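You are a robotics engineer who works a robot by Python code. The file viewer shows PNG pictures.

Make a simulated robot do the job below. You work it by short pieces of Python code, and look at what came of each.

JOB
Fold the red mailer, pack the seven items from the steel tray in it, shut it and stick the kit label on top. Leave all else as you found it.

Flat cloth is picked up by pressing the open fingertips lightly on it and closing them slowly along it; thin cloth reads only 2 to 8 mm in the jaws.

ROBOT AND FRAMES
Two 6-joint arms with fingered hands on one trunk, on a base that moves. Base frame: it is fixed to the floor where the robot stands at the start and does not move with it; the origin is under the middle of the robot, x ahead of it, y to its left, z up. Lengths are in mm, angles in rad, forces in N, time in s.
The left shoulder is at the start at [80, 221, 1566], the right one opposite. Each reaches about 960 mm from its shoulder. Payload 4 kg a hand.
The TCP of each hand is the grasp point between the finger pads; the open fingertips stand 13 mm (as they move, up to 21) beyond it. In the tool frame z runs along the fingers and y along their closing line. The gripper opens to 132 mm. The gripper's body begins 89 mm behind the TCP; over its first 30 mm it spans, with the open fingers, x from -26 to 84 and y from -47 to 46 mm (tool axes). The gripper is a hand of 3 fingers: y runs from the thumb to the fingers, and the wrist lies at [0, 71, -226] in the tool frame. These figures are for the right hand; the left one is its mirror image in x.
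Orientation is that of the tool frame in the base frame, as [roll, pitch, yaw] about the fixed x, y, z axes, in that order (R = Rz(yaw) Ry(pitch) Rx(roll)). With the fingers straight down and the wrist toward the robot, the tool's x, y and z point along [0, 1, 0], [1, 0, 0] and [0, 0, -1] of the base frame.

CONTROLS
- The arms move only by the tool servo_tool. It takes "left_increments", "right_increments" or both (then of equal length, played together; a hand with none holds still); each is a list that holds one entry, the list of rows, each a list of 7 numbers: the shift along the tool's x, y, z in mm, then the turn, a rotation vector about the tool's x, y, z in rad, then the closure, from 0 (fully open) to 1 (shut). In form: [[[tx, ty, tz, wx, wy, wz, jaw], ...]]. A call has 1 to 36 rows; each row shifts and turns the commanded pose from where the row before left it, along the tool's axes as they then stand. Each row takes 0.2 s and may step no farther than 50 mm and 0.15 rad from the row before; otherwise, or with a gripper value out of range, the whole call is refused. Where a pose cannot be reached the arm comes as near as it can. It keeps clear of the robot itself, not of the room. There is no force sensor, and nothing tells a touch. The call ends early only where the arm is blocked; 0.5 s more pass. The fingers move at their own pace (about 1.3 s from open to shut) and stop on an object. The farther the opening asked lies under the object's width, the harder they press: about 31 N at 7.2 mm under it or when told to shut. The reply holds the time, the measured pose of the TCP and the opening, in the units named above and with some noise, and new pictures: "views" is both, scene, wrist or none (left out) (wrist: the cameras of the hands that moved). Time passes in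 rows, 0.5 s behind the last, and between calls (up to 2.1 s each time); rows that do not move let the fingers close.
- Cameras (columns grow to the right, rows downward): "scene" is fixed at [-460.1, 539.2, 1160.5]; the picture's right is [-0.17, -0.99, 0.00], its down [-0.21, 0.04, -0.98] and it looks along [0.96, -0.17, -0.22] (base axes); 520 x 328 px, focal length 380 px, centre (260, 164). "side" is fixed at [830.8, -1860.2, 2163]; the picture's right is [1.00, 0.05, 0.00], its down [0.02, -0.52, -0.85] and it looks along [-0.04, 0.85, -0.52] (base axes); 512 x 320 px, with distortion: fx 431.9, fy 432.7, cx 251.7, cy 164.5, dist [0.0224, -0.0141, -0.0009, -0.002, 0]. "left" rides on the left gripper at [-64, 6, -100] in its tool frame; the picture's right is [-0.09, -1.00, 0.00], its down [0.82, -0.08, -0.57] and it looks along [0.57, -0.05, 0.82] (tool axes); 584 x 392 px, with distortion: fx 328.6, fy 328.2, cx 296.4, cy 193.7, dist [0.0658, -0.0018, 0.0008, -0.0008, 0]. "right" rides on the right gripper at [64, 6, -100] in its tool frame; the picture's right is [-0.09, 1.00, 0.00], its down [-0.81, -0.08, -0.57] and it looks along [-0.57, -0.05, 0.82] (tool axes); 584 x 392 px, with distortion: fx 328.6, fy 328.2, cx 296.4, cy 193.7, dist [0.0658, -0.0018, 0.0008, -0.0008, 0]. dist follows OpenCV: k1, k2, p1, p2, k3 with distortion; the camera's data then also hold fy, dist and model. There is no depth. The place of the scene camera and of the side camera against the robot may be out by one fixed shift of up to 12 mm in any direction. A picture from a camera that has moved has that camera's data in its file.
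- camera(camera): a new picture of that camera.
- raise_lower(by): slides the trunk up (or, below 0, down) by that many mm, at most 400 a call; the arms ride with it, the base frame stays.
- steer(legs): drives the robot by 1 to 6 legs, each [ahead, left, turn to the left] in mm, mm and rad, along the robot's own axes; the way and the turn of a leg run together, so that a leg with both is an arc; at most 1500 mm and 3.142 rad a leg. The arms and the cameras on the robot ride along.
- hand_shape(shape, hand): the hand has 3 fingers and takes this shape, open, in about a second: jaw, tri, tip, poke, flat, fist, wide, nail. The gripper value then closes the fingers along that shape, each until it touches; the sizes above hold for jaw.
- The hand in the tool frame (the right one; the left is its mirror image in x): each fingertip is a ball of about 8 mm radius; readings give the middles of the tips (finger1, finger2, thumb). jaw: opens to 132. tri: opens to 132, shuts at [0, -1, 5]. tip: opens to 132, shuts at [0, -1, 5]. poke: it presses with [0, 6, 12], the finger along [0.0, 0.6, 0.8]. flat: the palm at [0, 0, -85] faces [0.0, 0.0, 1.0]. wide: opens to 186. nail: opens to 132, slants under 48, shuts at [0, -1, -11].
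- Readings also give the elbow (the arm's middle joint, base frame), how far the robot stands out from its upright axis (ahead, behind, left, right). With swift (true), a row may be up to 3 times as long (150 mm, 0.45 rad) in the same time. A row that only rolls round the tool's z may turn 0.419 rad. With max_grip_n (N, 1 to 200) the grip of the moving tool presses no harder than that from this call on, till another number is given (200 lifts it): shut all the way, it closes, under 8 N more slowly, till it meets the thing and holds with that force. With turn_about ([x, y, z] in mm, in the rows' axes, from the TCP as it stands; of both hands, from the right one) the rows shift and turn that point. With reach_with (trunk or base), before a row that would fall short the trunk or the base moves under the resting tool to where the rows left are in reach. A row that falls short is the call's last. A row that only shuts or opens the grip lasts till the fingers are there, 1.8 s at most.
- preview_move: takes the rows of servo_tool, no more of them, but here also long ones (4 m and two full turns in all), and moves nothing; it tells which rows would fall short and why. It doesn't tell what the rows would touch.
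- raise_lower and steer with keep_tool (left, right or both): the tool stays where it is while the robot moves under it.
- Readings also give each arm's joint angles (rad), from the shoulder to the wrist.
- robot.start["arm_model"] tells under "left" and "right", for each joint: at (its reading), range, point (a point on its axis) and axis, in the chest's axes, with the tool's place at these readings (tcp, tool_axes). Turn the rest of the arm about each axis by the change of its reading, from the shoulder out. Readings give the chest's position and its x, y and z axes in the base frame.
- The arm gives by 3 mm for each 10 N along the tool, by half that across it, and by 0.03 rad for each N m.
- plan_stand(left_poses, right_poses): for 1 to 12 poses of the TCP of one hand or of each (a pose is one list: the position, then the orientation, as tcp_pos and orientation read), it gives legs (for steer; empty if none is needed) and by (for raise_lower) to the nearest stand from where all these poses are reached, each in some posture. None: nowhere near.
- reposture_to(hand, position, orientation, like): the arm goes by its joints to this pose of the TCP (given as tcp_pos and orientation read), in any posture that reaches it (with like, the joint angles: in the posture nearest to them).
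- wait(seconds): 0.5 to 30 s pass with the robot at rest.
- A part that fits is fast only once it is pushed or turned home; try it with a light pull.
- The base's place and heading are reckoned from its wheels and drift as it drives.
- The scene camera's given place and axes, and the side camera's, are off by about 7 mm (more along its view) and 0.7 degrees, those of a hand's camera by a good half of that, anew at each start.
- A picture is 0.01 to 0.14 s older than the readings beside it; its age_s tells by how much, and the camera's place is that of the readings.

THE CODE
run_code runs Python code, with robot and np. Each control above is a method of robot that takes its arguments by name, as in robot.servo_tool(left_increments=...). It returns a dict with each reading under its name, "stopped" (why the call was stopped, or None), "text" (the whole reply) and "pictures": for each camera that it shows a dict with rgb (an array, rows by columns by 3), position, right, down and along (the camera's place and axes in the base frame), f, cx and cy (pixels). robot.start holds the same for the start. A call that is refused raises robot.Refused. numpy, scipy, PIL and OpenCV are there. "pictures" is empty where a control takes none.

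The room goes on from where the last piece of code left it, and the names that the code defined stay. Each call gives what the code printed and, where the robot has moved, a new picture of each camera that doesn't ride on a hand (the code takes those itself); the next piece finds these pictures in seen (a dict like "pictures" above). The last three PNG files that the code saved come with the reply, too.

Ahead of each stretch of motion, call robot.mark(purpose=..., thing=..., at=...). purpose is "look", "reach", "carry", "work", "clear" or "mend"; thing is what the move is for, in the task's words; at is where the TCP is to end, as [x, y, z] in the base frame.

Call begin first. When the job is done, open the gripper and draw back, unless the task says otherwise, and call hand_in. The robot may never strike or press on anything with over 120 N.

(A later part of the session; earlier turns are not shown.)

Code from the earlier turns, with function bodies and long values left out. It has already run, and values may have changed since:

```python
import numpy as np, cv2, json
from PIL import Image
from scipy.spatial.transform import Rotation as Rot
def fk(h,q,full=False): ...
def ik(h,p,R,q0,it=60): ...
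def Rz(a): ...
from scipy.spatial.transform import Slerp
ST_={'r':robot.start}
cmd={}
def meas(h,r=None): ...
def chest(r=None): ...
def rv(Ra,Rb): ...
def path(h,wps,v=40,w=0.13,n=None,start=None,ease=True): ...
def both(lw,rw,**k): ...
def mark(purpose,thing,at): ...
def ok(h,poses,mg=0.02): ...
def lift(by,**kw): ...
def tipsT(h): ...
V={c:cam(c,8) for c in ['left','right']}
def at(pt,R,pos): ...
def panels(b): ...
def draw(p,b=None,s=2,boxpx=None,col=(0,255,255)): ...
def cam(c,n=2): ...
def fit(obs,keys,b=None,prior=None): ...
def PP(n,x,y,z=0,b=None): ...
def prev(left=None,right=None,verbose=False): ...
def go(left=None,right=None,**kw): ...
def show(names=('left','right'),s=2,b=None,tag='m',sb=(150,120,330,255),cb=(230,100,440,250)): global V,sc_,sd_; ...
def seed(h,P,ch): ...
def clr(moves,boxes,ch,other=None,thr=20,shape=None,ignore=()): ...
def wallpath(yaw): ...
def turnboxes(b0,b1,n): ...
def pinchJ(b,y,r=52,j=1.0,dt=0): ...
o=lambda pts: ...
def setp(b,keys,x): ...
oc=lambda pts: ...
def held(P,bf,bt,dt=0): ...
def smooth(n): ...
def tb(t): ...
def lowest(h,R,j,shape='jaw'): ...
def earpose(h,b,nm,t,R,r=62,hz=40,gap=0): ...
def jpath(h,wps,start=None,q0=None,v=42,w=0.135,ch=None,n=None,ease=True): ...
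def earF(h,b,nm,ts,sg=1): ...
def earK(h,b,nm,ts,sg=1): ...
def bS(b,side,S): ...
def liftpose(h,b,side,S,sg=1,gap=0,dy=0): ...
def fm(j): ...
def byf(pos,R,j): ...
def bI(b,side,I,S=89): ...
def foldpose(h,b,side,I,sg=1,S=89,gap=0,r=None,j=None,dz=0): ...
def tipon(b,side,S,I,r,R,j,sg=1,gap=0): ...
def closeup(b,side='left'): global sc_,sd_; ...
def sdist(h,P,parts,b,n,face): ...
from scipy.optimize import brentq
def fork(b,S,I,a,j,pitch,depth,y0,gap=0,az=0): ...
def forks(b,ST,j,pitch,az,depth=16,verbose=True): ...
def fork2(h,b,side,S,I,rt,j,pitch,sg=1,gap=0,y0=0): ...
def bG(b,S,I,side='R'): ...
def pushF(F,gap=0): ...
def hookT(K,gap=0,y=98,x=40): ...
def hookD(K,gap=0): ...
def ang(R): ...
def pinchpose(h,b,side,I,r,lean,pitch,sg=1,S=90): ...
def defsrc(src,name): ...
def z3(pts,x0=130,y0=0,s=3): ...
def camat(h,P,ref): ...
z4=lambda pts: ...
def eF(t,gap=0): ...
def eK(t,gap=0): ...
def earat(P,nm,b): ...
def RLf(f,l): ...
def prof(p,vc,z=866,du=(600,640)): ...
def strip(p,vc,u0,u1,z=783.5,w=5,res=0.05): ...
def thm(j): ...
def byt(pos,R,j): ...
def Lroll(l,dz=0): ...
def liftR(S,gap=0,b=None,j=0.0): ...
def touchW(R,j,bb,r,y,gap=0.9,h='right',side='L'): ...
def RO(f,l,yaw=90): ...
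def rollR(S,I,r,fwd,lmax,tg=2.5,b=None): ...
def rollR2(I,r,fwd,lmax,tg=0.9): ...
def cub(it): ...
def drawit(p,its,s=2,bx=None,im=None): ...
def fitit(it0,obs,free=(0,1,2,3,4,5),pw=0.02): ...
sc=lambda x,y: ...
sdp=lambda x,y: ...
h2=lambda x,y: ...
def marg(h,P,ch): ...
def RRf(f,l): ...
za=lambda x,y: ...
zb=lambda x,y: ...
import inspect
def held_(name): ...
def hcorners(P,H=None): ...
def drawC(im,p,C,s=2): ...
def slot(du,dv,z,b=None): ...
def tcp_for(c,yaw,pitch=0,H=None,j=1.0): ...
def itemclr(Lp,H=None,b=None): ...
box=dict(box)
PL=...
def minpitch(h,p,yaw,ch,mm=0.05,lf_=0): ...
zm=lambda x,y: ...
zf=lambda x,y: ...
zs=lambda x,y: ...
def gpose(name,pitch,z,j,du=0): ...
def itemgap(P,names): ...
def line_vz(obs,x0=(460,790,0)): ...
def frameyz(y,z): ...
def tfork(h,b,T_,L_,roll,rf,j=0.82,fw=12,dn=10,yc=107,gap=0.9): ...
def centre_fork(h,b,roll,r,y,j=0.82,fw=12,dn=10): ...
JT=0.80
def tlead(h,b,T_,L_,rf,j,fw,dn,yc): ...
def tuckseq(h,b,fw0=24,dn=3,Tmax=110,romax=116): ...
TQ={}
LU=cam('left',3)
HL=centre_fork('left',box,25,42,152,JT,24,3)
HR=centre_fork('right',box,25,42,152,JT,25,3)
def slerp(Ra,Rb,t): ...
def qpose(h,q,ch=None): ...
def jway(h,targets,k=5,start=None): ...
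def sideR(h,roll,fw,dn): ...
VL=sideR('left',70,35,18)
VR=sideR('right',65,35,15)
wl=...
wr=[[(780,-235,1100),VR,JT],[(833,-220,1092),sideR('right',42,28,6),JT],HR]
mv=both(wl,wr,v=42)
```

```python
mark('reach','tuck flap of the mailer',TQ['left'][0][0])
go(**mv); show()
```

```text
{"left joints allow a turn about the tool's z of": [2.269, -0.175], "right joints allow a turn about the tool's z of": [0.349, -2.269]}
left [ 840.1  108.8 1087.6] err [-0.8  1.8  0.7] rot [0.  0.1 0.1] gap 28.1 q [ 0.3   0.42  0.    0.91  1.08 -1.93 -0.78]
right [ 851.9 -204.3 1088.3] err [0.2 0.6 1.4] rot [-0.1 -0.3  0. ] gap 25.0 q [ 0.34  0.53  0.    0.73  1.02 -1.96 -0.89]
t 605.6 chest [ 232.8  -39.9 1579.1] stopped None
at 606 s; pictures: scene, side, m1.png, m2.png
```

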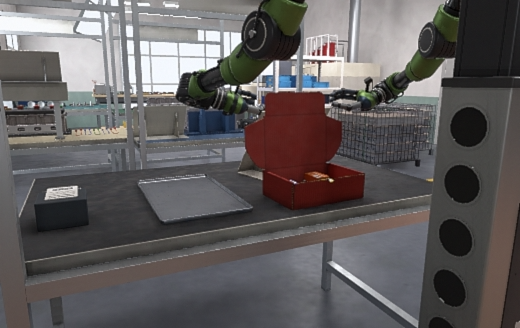

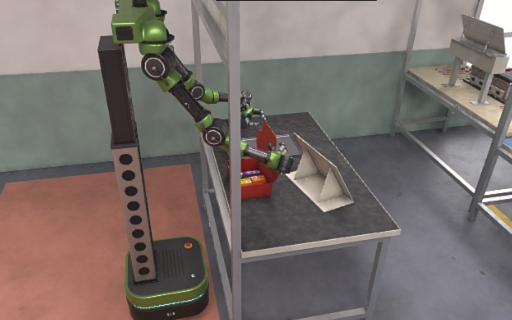

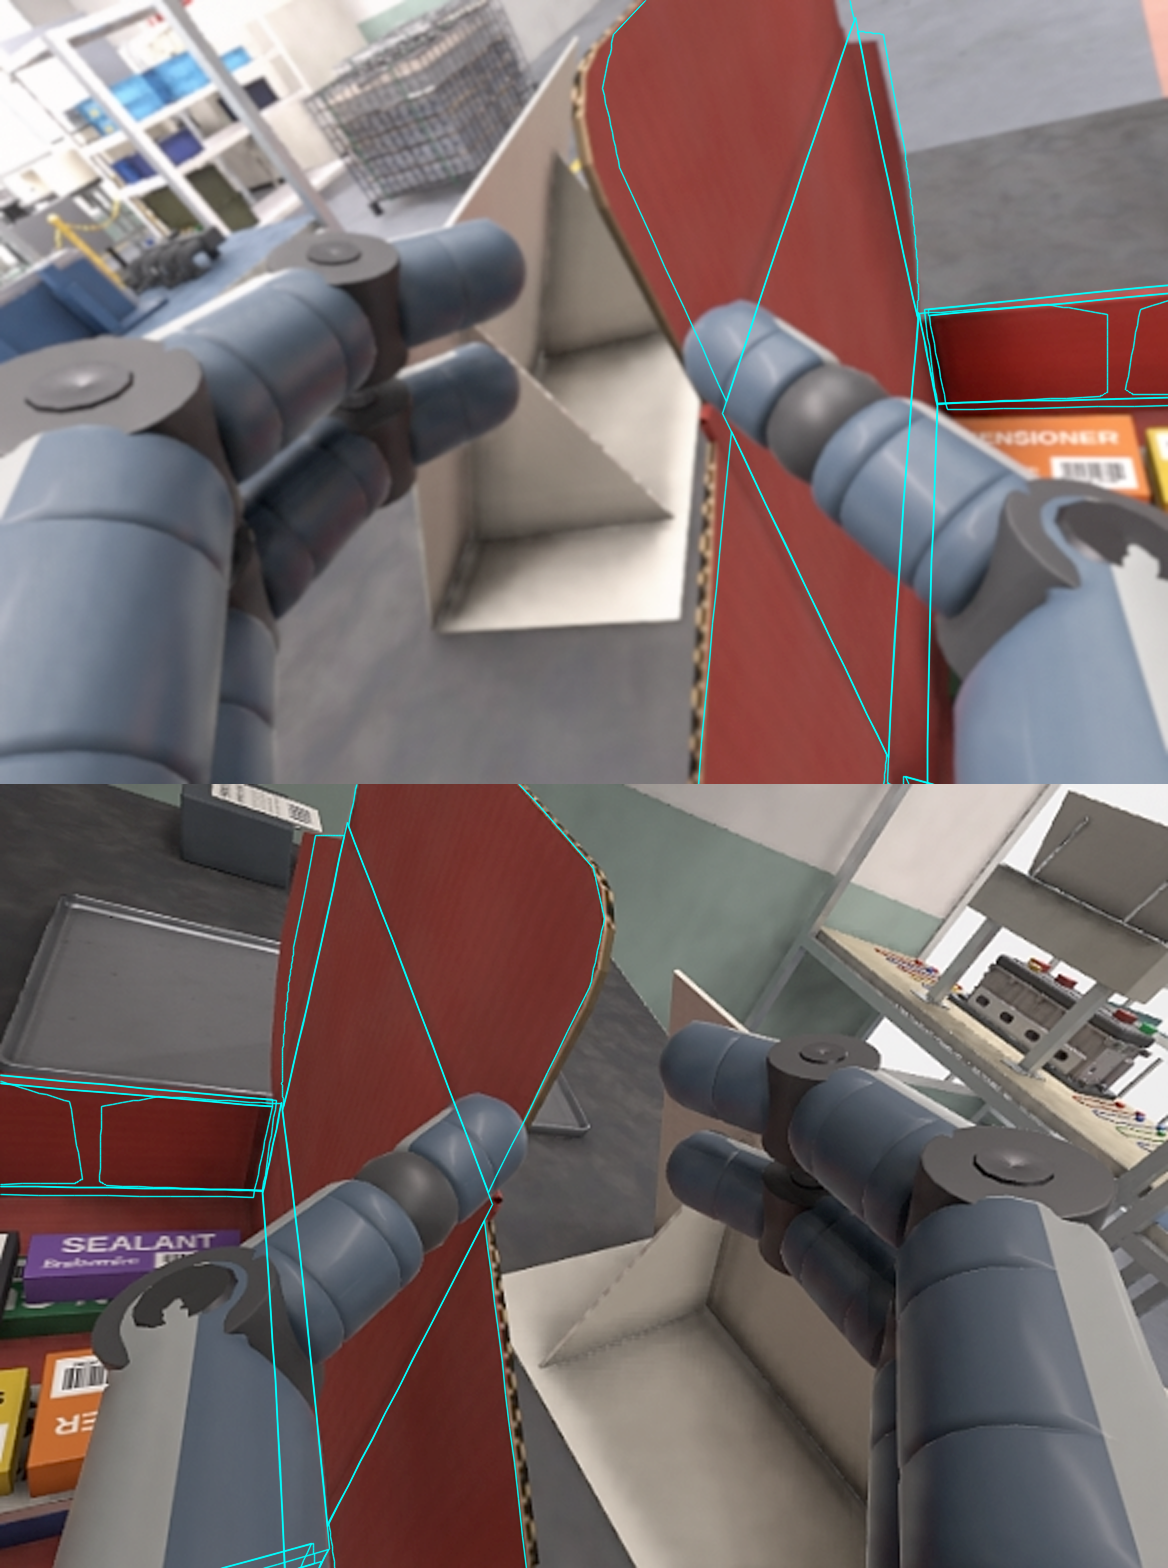

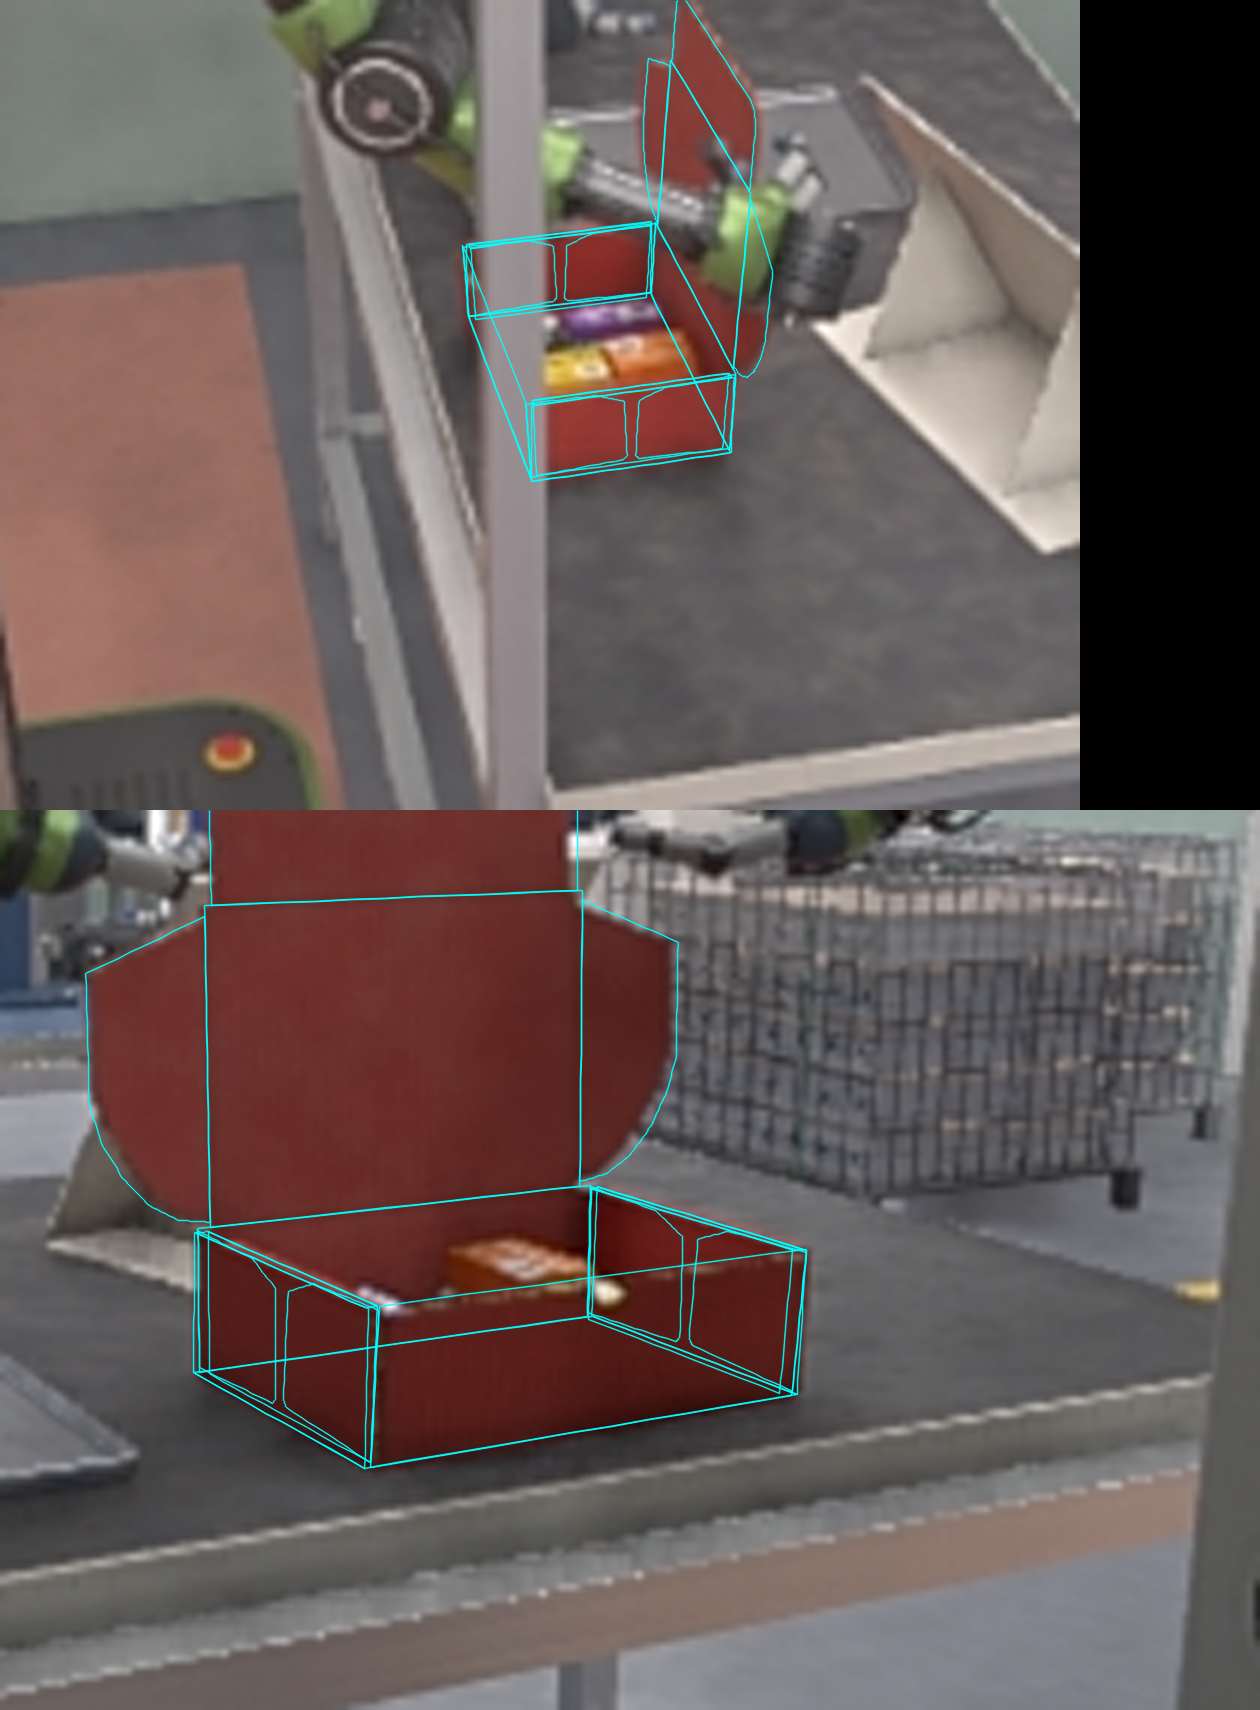

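```python
VL_,VR_=V['left'],V['right']; box['LL']=180
obs=[(VL_,2,'T',[(0,124,0),(60,124,0)],[(592,172),(630,255),(678,355)]),(VL_,2,'T',[(77,-100,0),(77,100,0)],[(600,42),(632,8)]),
(VL_,2,'T',[(0,-100,1.5),(0,100,1.5)],[(770,270),(835,85)]),(VL_,2,'DR',[(0,-174,0),(73,-146,0)],[(711,470),(697,760)]),(VL_,2,'DL',[(73,146,0)],[(878,41)]),
(VL_,2,'L',[(0,-128,1.5)],[(917,315)]),
(VR_,2,'T',[(0,-124,0),(60,-124,0)],[(600,195),(570,268),(532,340)]),(VR_,2,'T',[(77,-100,0),(77,100,0)],[(550,35),(585,70)]),
(VR_,2,'DL',[(0,174,0),(73,146,0)],[(503,500),(532,770)]),(VR_,2,'DR',[(73,-146,0)],[(303,52)]),(VR_,2,'L',[(0,128,1.5)],[(282,320)])]
bT=fit(obs,['u','v','a','L','LL']); bT2=fit(obs,['u','v','a','L','T','z'])
Image.fromarray(np.vstack([draw(VL_,bT),draw(VR_,bT)])).save('a1.png')
```

```text
{'u': 740.4, 'v': -49.3, 'a': -177.7, 'L': -2.2, 'LL': 179.0} rms px 1.71
{'u': 741.1, 'v': -49.3, 'a': -177.7, 'L': -2.1, 'T': 0.0, 'z': 781.1} rms px 1.7
at 606 s; pictures: a1.png
```

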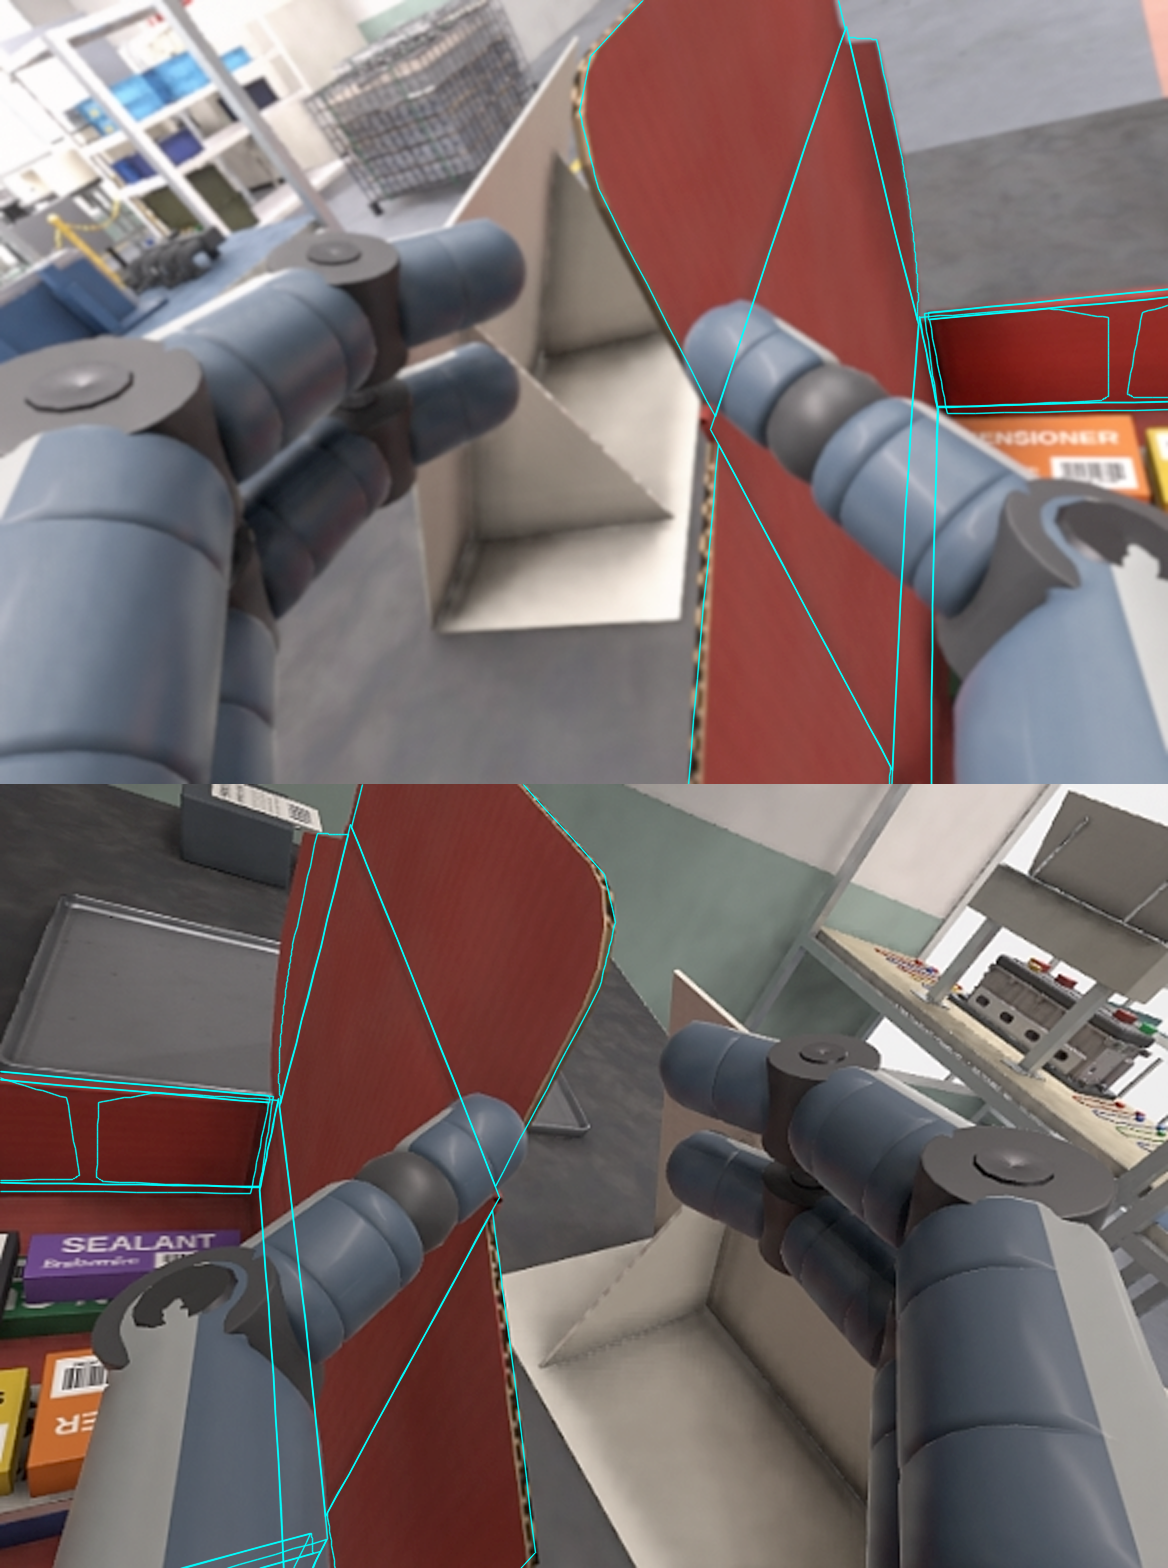

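```python
box=bT; box['c'][1]=-50.0
for h in ('left','right'): TQ[h],bsT,info=tuckseq(h,box,fw0=25)
I0={h:[centre_fork(h,box,25,42,135,JT,25,3),centre_fork(h,box,28,42,103,JT,25,3)] for h in TQ}
mv={h:path(h,I0[h],v=18,n=5)+path(h,[TQ[h][0]],start=I0[h][-1],n=2)+TQ[h][1:7] for h in TQ}
for h in mv:
    q=[cmd[h]]+mv[h]; print(max(np.linalg.norm(rv(a[1],b[1])) for a,b in zip(q,q[1:])))
def dens(h,ps,start=None,w=0.11,v=30):
    out=[]; cur=start or cmd[h]
    for P in ps:
        n=int(np.ceil(max(np.linalg.norm(rv(cur[1],P[1]))/w,np.linalg.norm(P[0]-cur[0])/v,1e-3))); out.append(n); cur=P
    return out
def seq2(D,w=0.11,v=30,start=None):
    """two-hand key poses -> rows, same timing for both"""
    ns=np.max([dens(h,D[h],(start or cmd)[h],w,v) for h in D],0); out={}
    for h in D:
        cur=(start or cmd)[h]; out[h]=[]
        for P,n in zip(D[h],ns): out[h]+=path(h,[P],n=int(n),start=cur,ease=False); cur=P
    return out
mv=seq2({h:I0[h]+TQ[h][:7] for h in TQ},w=0.1,v=15)
print(len(mv['left']),prev(**mv),[ok(h,mv[h]) for h in mv])
mark('work','tuck flap of the mailer (crease it)',TQ['left'][-1][0])
go(**mv); show(b=bsT[6],sb=(190,100,330,215),cb=(220,70,400,215))
```

```text
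0.1608382590780218
0.1608382590780194
19 True [True, True]
{"left joints allow a turn about the tool's z of": [1.222, -1.396], "right joints allow a turn about the tool's z of": [1.222, -1.222]}
left [ 812.    62.3 1075.7] err [-0.2  0.6  0.4] rot [-0.   0.2  0.1] gap 27.7 q [ 0.2   0.14  0.    1.39  0.82 -1.4  -1.49]
right [ 820.7 -154.2 1076.8] err [-0.2  1.5  1.5] rot [-0.   0.1  0.2] gap 27.2 q [ 0.24  0.22  0.    1.29  0.83 -1.48 -1.58]
t 610.0 chest [ 232.3  -39.6 1579. ] stopped None
at 610 s; pictures: scene, side, m1.png, m2.png
```

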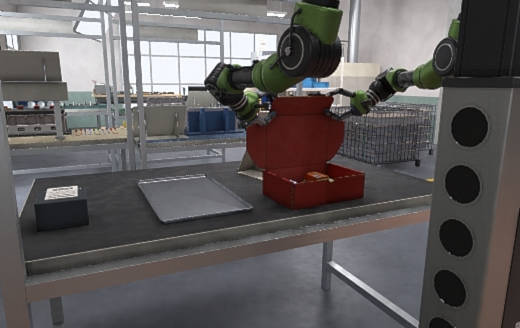

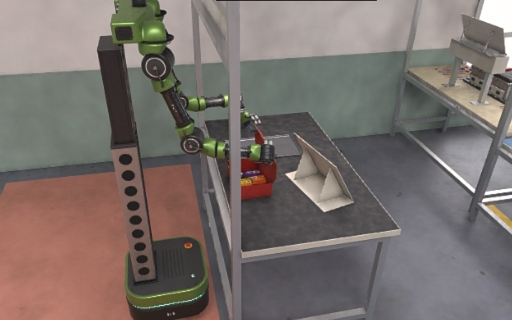

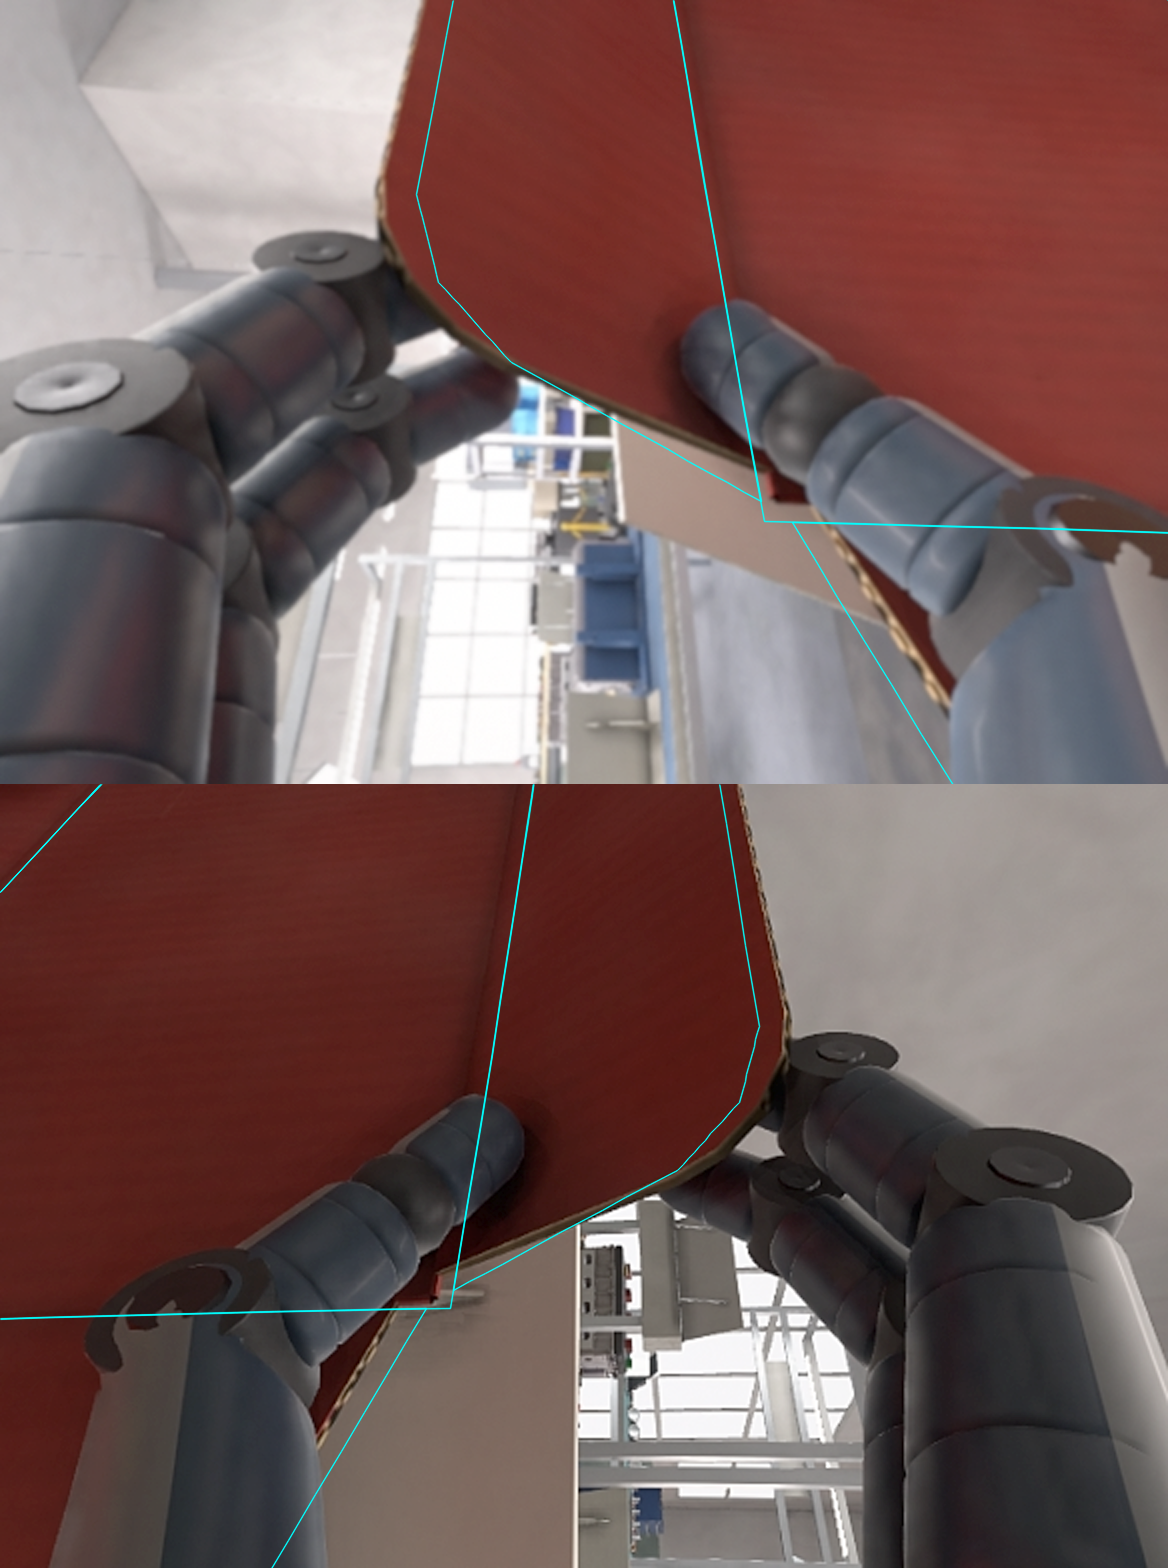

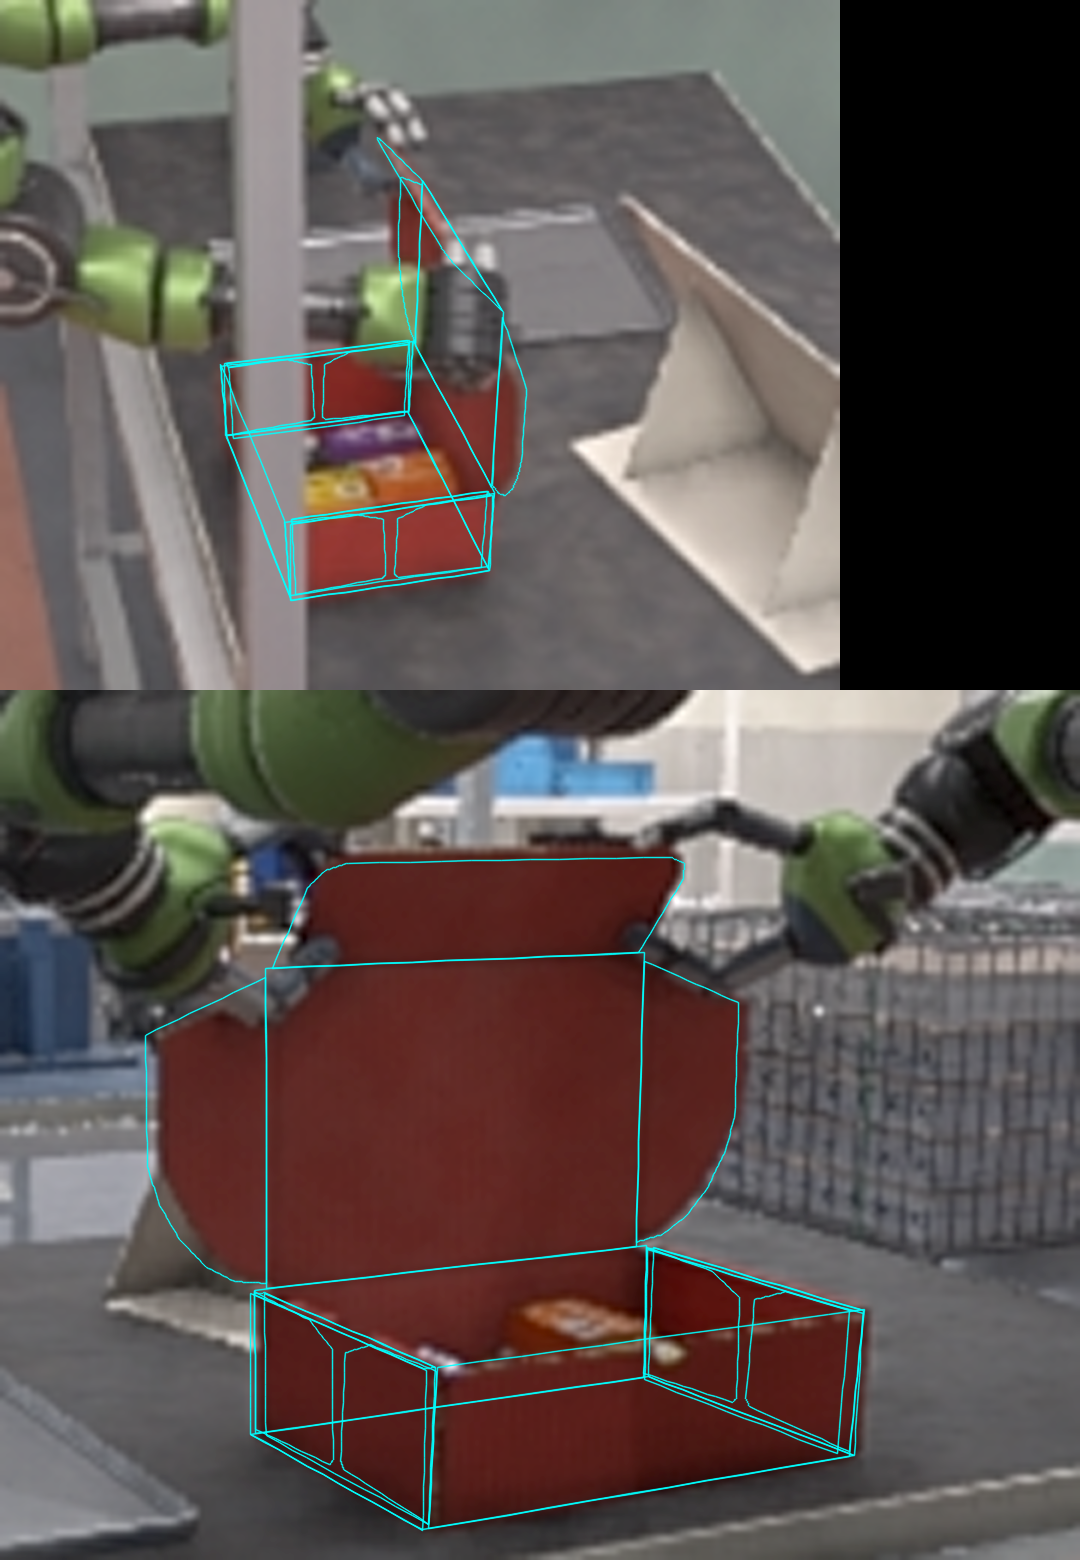

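```python
VL_,VR_=V['left'],V['right']
obs=[(VL_,2,'T',[(0,124,0),(60,124,0)],[(530,372),(650,425),(755,467)]),(VL_,2,'T',[(77,-100,0),(77,100,0)],[(418,10),(390,150)]),
(VL_,2,'T',[(0,-100,1.5),(0,100,1.5)],[(690,10),(735,280)]),(VL_,2,'DR',[(0,-174,0),(73,-146,0)],[(835,530),(940,700)]),(VL_,2,'L',[(179,128,0)],[(774,501)]),
(VR_,2,'T',[(0,-124,0),(60,-124,0)],[(660,403),(560,445),(450,482)]),(VR_,2,'T',[(77,-100,0),(77,100,0)],[(742,10),(780,190)]),(VR_,2,'T',[(0,-100,1.5),(0,100,1.5)],[(517,10),(470,290)]),
(VR_,2,'DL',[(0,174,0),(73,146,0)],[(388,535),(322,655)]),(VR_,2,'L',[(179,-128,0)],[(433,513)])]
bx=fit(obs,['v','a','L','T'],bsT[6]); print(bsT[6]['L'],bsT[6]['T'])
for h in TQ:
    P=[*meas(h),1-ST_['r'][h+'_finger_gap']/132]; M_=panels(bx)['T'][0]; print(h,((tipsT(h)-M_[:3,3])@M_[:3,:3]).round(1))
```

```text
{'v': -50.7, 'a': -178.0, 'L': 3.3, 'T': 33.0} rms px 2.04
0.7519803116527695 42.0
left [[ 59.3  99.7 -11.1]
 [ 45.4 109.2 -28.3]
 [ 16.5 108.5   5.9]]
right [[  59.7  -95.8  -12.2]
 [  43.6 -104.9  -28.1]
 [  15.6 -103.9    5.6]]
at 610 s; pictures: none, as the robot has not moved
```

```python
def tuckseq2(h,b,Ts,extra=4,romax=119):
    out=[]; bs=[]
    for T_ in Ts:
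        L_=2.0; fw=np.interp(T_,[0,70],[25,16]); rf=np.interp(T_,[0,68,112],[60,60,55.5])
        ro=min(tlead(h,b,min(T_,75),L_,61,JT,fw,3,99)+extra,romax)
        P,d,th,bb=tfork(h,b,T_,L_,ro,rf,JT,fw,3,99,gap=0); out.append(P); bs.append(bb)
    return out,bs
T2={}
for h in TQ: T2[h],bs2=tuckseq2(h,box,[45,52,59,66,73,80,88,96,104,112])
clr(T2,bs2,chest(),thr=15,ignore=('T',))
mv=seq2(T2,w=0.1,v=10); print(len(mv['left']))
go(**mv); show(b=bs2[-1],sb=(190,100,330,215),cb=(220,70,400,215))
```

```text
l.th-L 9@3 | l.th-DR 9@3 | r.th-L 9@3 | r.th-DL 9@3 | l.thtip-L 11@3 | l.thtip-DR 11@3 | r.thtip-L 11@3 | r.thtip-DL 11@3
{'left': ('miss 0.0 margin 0.70', [0.2, 0.09, 0.0, 1.24, 0.95, -1.03, -2.09]), 'right': ('miss 0.0 margin 0.62', [0.26, 0.18, 0.0, 1.13, 0.97, -1.12, -2.2])}
14
{"left joints allow a turn about the tool's z of": [0.524, -1.745], "right joints allow a turn about the tool's z of": [1.396, -0.524]}
left [ 793.4   63.1 1020.3] err [-1.3  0.7  1.9] rot [-0.2  0.1 -0.2] gap 25.9 q [ 0.21  0.08  0.    1.26  0.95 -1.04 -2.09]
right [ 802.6 -157.8 1020.5] err [-0.9 -0.   2.1] rot [-0.4 -0.2  0.2] gap 27.4 q [ 0.26  0.16  0.    1.17  0.96 -1.12 -2.18]
t 613.5 chest [ 232.3  -39.2 1578.9] stopped None
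at 613 s; pictures: scene, side, m1.png, m2.png
```

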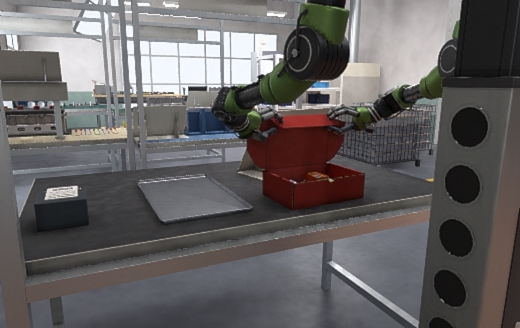

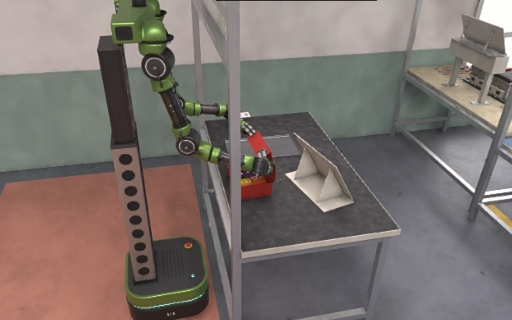

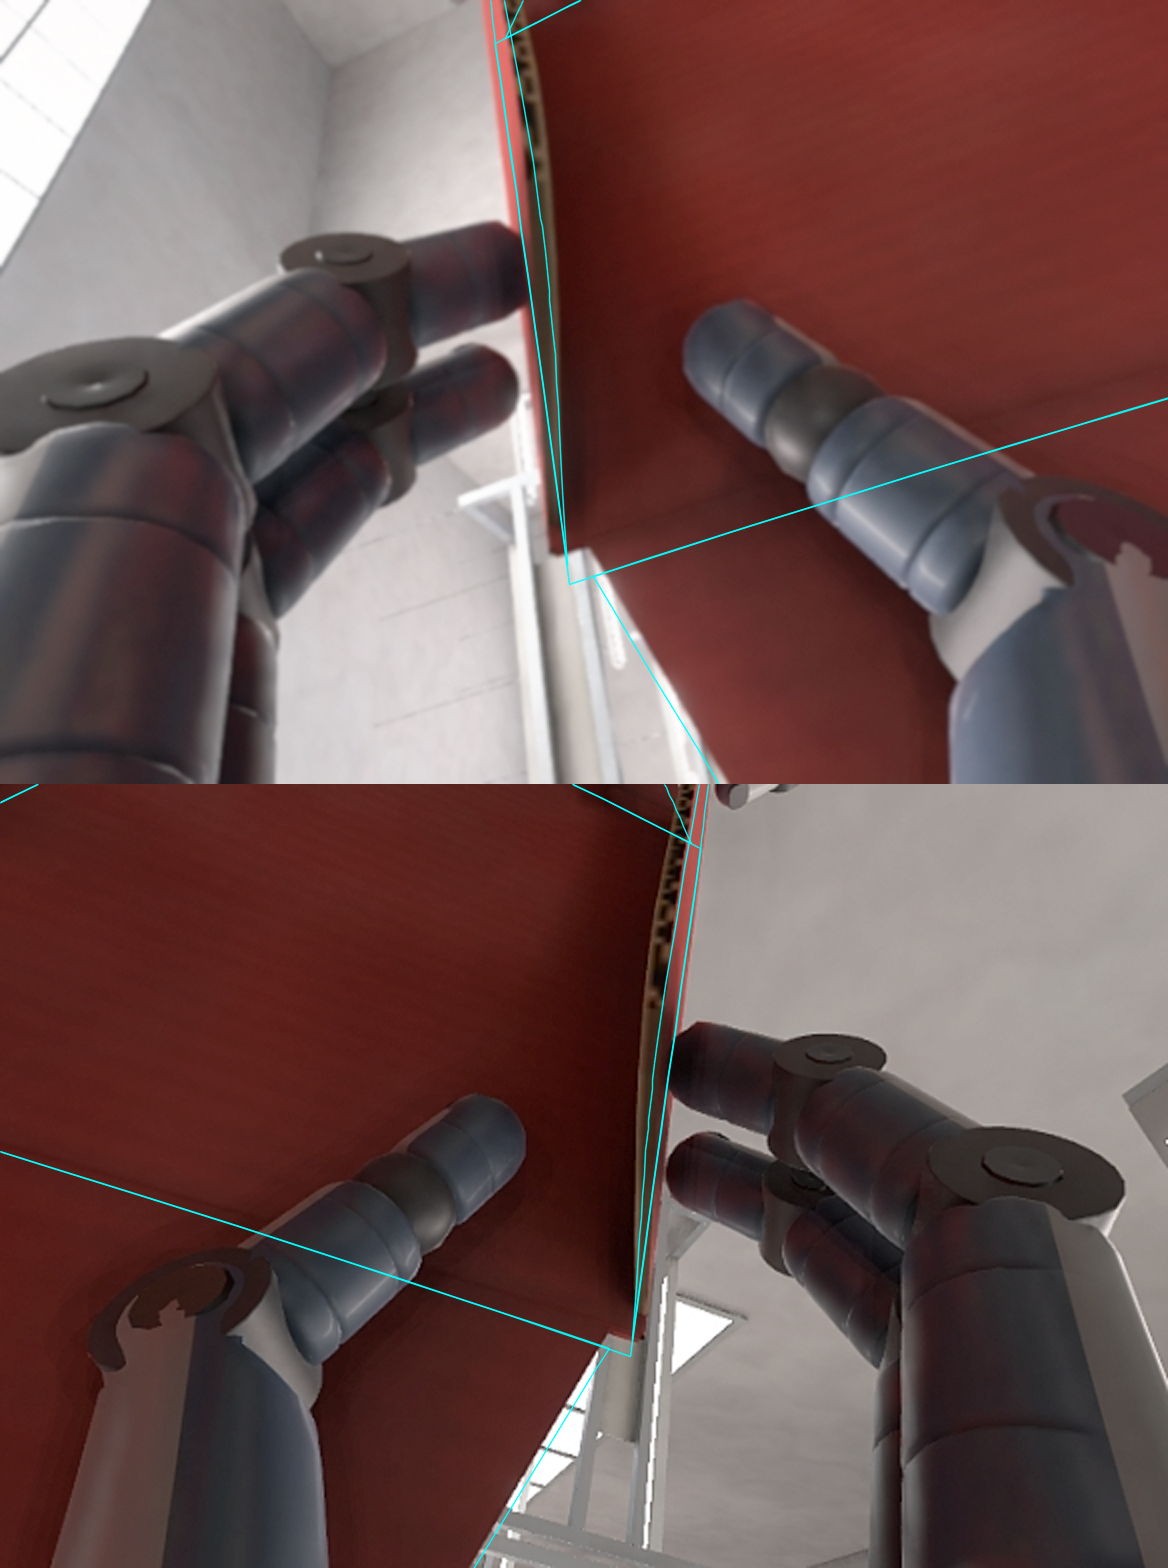

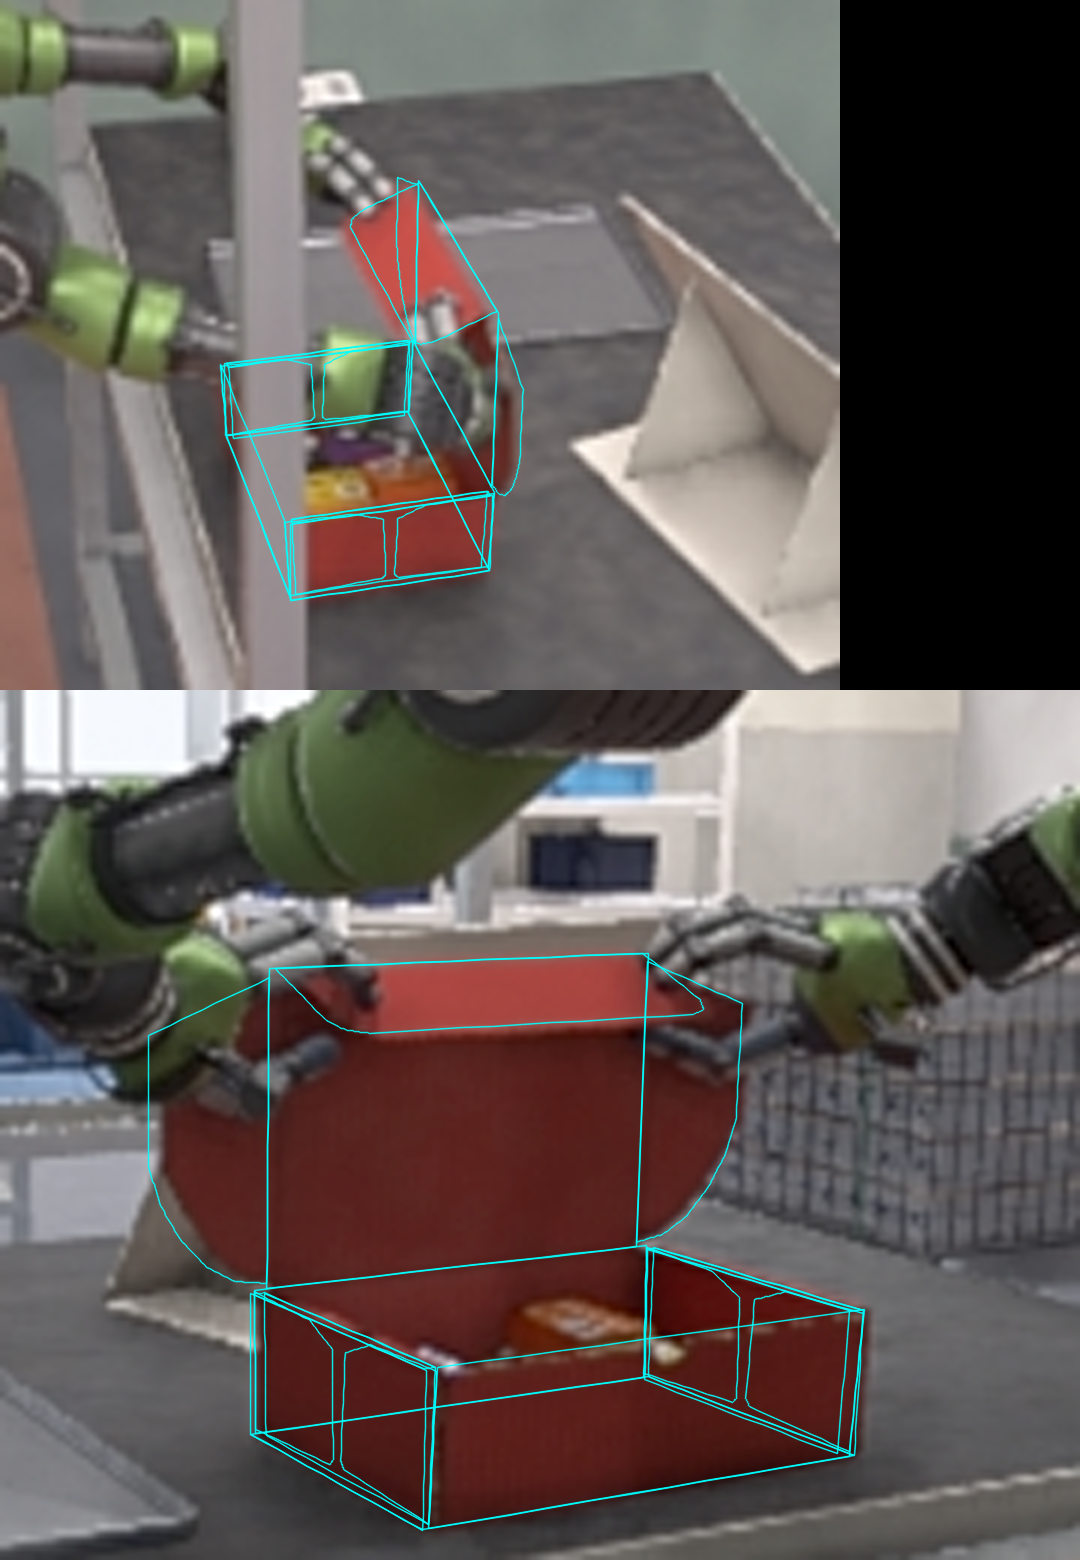

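```python
box=dict(box,T=56,L=0.0); box['c']=np.array([740.4,-50.6,782.]); box['a']=-177.9
def azR(h,az,dn,roll=0,b=None):
    sg=1 if h=='left' else -1; a,d=np.radians([az,dn])
    z=np.array([np.sin(a)*np.cos(d),-sg*np.cos(a)*np.cos(d),-np.sin(d)]); y=np.array([np.cos(a),sg*np.sin(a),0]); R=frameyz(y,z)
    up=R[:,0]*np.sign(R[2,0]); return Rz((b or box)['a']+180)@frameyz(y*np.cos(np.radians(roll))+up*np.sin(np.radians(roll)),z)
def dpose(h,b,th,L_,az,dn,r,x,j,roll=0,gap=0.0):
    n='DR' if h=='left' else 'DL'; sg=1 if h=='left' else -1; bb=dict(b,DL=th,DR=th,L=L_); R=azR(h,az,dn,roll,b); M_=panels(bb)[n][0]
    ft=max([fm(j)+[s*12,0,0] for s in (-1,1)],key=lambda t:(R@t)[2])
    P=[at(ft,R,PP(n,r,-sg*x,-16,bb)),R,j]
    for k in range(5): P[0]=P[0]+M_[:3,2]*(sdist(h,P,('f1tip','f2tip','f1','f2'),bb,n,-1)-gap)
    loc=lambda t:((P[0]+R@t-M_[:3,3])@M_[:3,:3])*[1,-sg,1]
    return P,sdist(h,P,('thtip','th'),bb,n,1),loc(ft),loc(thm(j)),bb
for j in (0.75,0.82):
  for dn in (15,30):
    print(j,dn)
    for az in (30,40,50,55,60,65):
        P,d,f,t,bb=dpose('left',box,0,0,az,dn,58,132,j); e,m,q=marg('left',P,chest()); e2,m2,q2=marg('right',dpose('right',box,0,0,az,dn,58,132,j)[0],chest())
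        print('  ',az,round(d,1),f.round(0),t.round(0),'%.0f/%.2f %.0f/%.2f'%(e,m,e2,m2))
```

```text
0.75 15
   30 23.9 [ 58. 132. -11.] [ 36. 119.  34.] 3/0.12 28/0.04
   40 18.5 [ 58. 132. -12.] [ 29. 119.  29.] 0/0.25 0/0.18
   50 10.8 [ 58. 132. -14.] [ 22. 119.  21.] 0/0.40 0/0.32
   55 6.0 [ 58. 132. -16.] [ 19. 120.  16.] 0/0.50 0/0.40
   60 1.0 [ 58. 132. -17.] [ 16. 120.  11.] 0/0.60 0/0.49
   65 -5.9 [ 58. 132. -20.] [ 14. 120.   4.] 0/0.71 0/0.59
0.75 30
   30 22.4 [ 58. 132. -14.] [ 39. 120.  32.] 0/0.12 0/0.12
   40 16.6 [ 58. 132. -16.] [ 31. 121.  27.] 0/0.24 0/0.18
   50 9.3 [ 58. 132. -18.] [ 24. 121.  19.] 0/0.40 0/0.31
   55 4.8 [ 58. 132. -19.] [ 21. 121.  15.] 0/0.49 0/0.39
   60 -0.3 [ 58. 132. -21.] [ 18. 121.  10.] 0/0.59 0/0.48
   65 -5.8 [ 58. 132. -23.] [ 15. 121.   4.] 0/0.69 0/0.58
0.82 15
   30 15.9 [ 58. 132. -11.] [ 41. 119.  26.] 7/0.17 28/0.05
   40 11.4 [ 58. 132. -12.] [ 35. 119.  22.] 0/0.25 2/0.13
   50 5.2 [ 58. 132. -14.] [ 29. 120.  15.] 0/0.40 0/0.32
   55 1.0 [ 58. 132. -15.] [ 27. 120.  11.] 0/0.49 0/0.40
   60 -3.4 [ 58. 132. -17.] [ 24. 120.   7.] 0/0.59 0/0.48
   65 -9.2 [ 58. 132. -20.] [ 22. 120.   1.] 0/0.70 0/0.58
0.82 30
   30 14.4 [ 58. 132. -14.] [ 43. 121.  24.] 0/0.13 0/0.14
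   40 9.5 [ 58. 132. -16.] [ 37. 121.  20.] 0/0.24 0/0.19
   50 3.5 [ 58. 132. -18.] [ 31. 121.  14.] 0/0.39 0/0.31
   55 -0.4 [ 58. 132. -19.] [ 28. 121.  10.] 0/0.48 0/0.39
   60 -4.6 [ 58. 132. -21.] [ 26. 121.   5.] 0/0.58 0/0.48
   65 -9.4 [ 58. 132. -23.] [ 24. 121.   1.] 0/0.68 0/0.57
at 613 s; pictures: none, as the robot has not moved
```

```python
JD=0.75; DN=24; XD_=134
def dlead(h,b,th,L_):
    return brentq(lambda az:dpose(h,b,th,L_,az,DN,59,XD_,JD)[1],th+40,th+70,xtol=0.1)
def flapseq(h,b,ths,thmax=102,azend=45):
    out=[]; bs=[]; info=[]; ld=dlead(h,b,0,b['L'])+2
    for th in ths:
        L_=b['L']+np.interp(th,[0,30,thmax],[0,2,4])
        az=min(th+ld,np.interp(th,[0,34,44,thmax],[ld+34,ld+34,ld+32,azend])); lead=az-th
        r=59-8*np.radians(max(0,42-lead))
        P,d,f,t,bb=dpose(h,b,th,L_,az,DN,r,XD_,JD); out.append(P); bs.append(bb); info.append((th,round(az),round(d,1),f.round(0).tolist(),t.round(0).tolist()))
    return out,bs,info,r
def lidseq(h,b,Ls,r,thmax=102,azend=45):
    o=[dpose(h,b,thmax,L_,azend,DN,r,XD_,JD) for L_ in Ls]; return [x[0] for x in o],[x[4] for x in o],[(L_,round(x[1],1),x[3].round(0).tolist()) for L_,x in zip(Ls,o)]
THS=[0,7,14,21,28,34,40,46,52,58,65,72,79,86,94,102]
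DQ={};LQ={}
for h in ('left','right'):
    DQ[h],bsD,info,rE=flapseq(h,box,THS); LQ[h],bsL,info2=lidseq(h,box,[10,16,22,28,34,40,45,50,54],rE)
for i in info: print(i)
print(info2)
clr(DQ,bsD,chest(),thr=30,ignore=('DL','DR')); clr(LQ,bsL,chest(),thr=25,ignore=('DL','DR'))
print(LQ['left'][-1][0].round(0),LQ['right'][-1][0].round(0))
```

```text
(0, 62, -2.2, [59.0, 134.0, -20.0], [17.0, 122.0, 8.0])
(7, 69, -2.2, [59.0, 134.0, -20.0], [17.0, 123.0, 8.0])
(14, 76, -2.3, [59.0, 134.0, -21.0], [17.0, 123.0, 8.0])
(21, 83, -2.4, [59.0, 134.0, -21.0], [17.0, 123.0, 8.0])
(28, 90, -2.4, [59.0, 134.0, -21.0], [17.0, 123.0, 8.0])
(34, 96, -2.4, [59.0, 134.0, -21.0], [17.0, 123.0, 8.0])
(40, 95, 5.0, [59.0, 134.0, -18.0], [21.0, 123.0, 15.0])
(46, 93, 12.5, [59.0, 134.0, -16.0], [26.0, 123.0, 23.0])
(52, 88, 19.6, [58.0, 134.0, -15.0], [34.0, 124.0, 30.0])
(58, 82, 25.2, [57.0, 134.0, -13.0], [41.0, 124.0, 35.0])
(65, 76, 29.8, [55.0, 134.0, -11.0], [51.0, 124.0, 40.0])
(72, 71, 31.7, [53.0, 134.0, -9.0], [60.0, 124.0, 41.0])
(79, 65, 29.1, [51.0, 134.0, -9.0], [70.0, 124.0, 38.0])
(86, 59, 24.9, [49.0, 134.0, -9.0], [78.0, 124.0, 33.0])
(94, 52, 99.0, [47.0, 134.0, -9.0], [86.0, 125.0, 24.0])
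(102, 45, 99.0, [45.0, 134.0, -9.0], [91.0, 125.0, 13.0])
[(10, 99.0, [92.0, 129.0, 13.0]), (16, 99.0, [92.0, 133.0, 13.0]), (22, 99.0, [92.0, 138.0, 13.0]), (28, 99.0, [91.0, 142.0, 13.0]), (34, 99.0, [90.0, 146.0, 14.0]), (40, 99.0, [89.0, 150.0, 14.0]), (45, 99.0, [87.0, 153.0, 14.0]), (50, 99.0, [85.0, 157.0, 15.0]), (54, 99.0, [84.0, 159.0, 15.0])]
l.thtip-L 10@5 | r.thtip-L 10@5 | r.th-L 17@5 | l.th-L 18@5
{'left': ('miss 0.0 margin 0.39', [0.21, -0.01, 0.0, 1.32, 1.23, -1.62, -0.01]), 'right': ('miss 0.0 margin 0.27', [0.29, 0.07, 0.0, 1.23, 1.19, -1.74, -0.07])}
l.f2tip-SR 17@8 | l.f2tip-sR 17@8 | l.f2tip-IR 17@8 | r.f2tip-SL 17@8 | r.f2tip-sL 17@8 | r.f2tip-IL 17@8 | l.f2tip-FR 18@8 | r.f2tip-FL 18@8 | l.th-T 19@8 | r.th-T 19@8
{'left': ('miss 0.0 margin 0.39', [0.26, -0.1, 0.0, 1.13, 1.2, -1.56, -0.29]), 'right': ('miss 0.0 margin 0.26', [0.37, -0.01, 0.0, 1.04, 1.11, -1.7, -0.36])}
[673.  64. 902.] [ 681. -169.  902.]
at 613 s; pictures: none, as the robot has not moved
```

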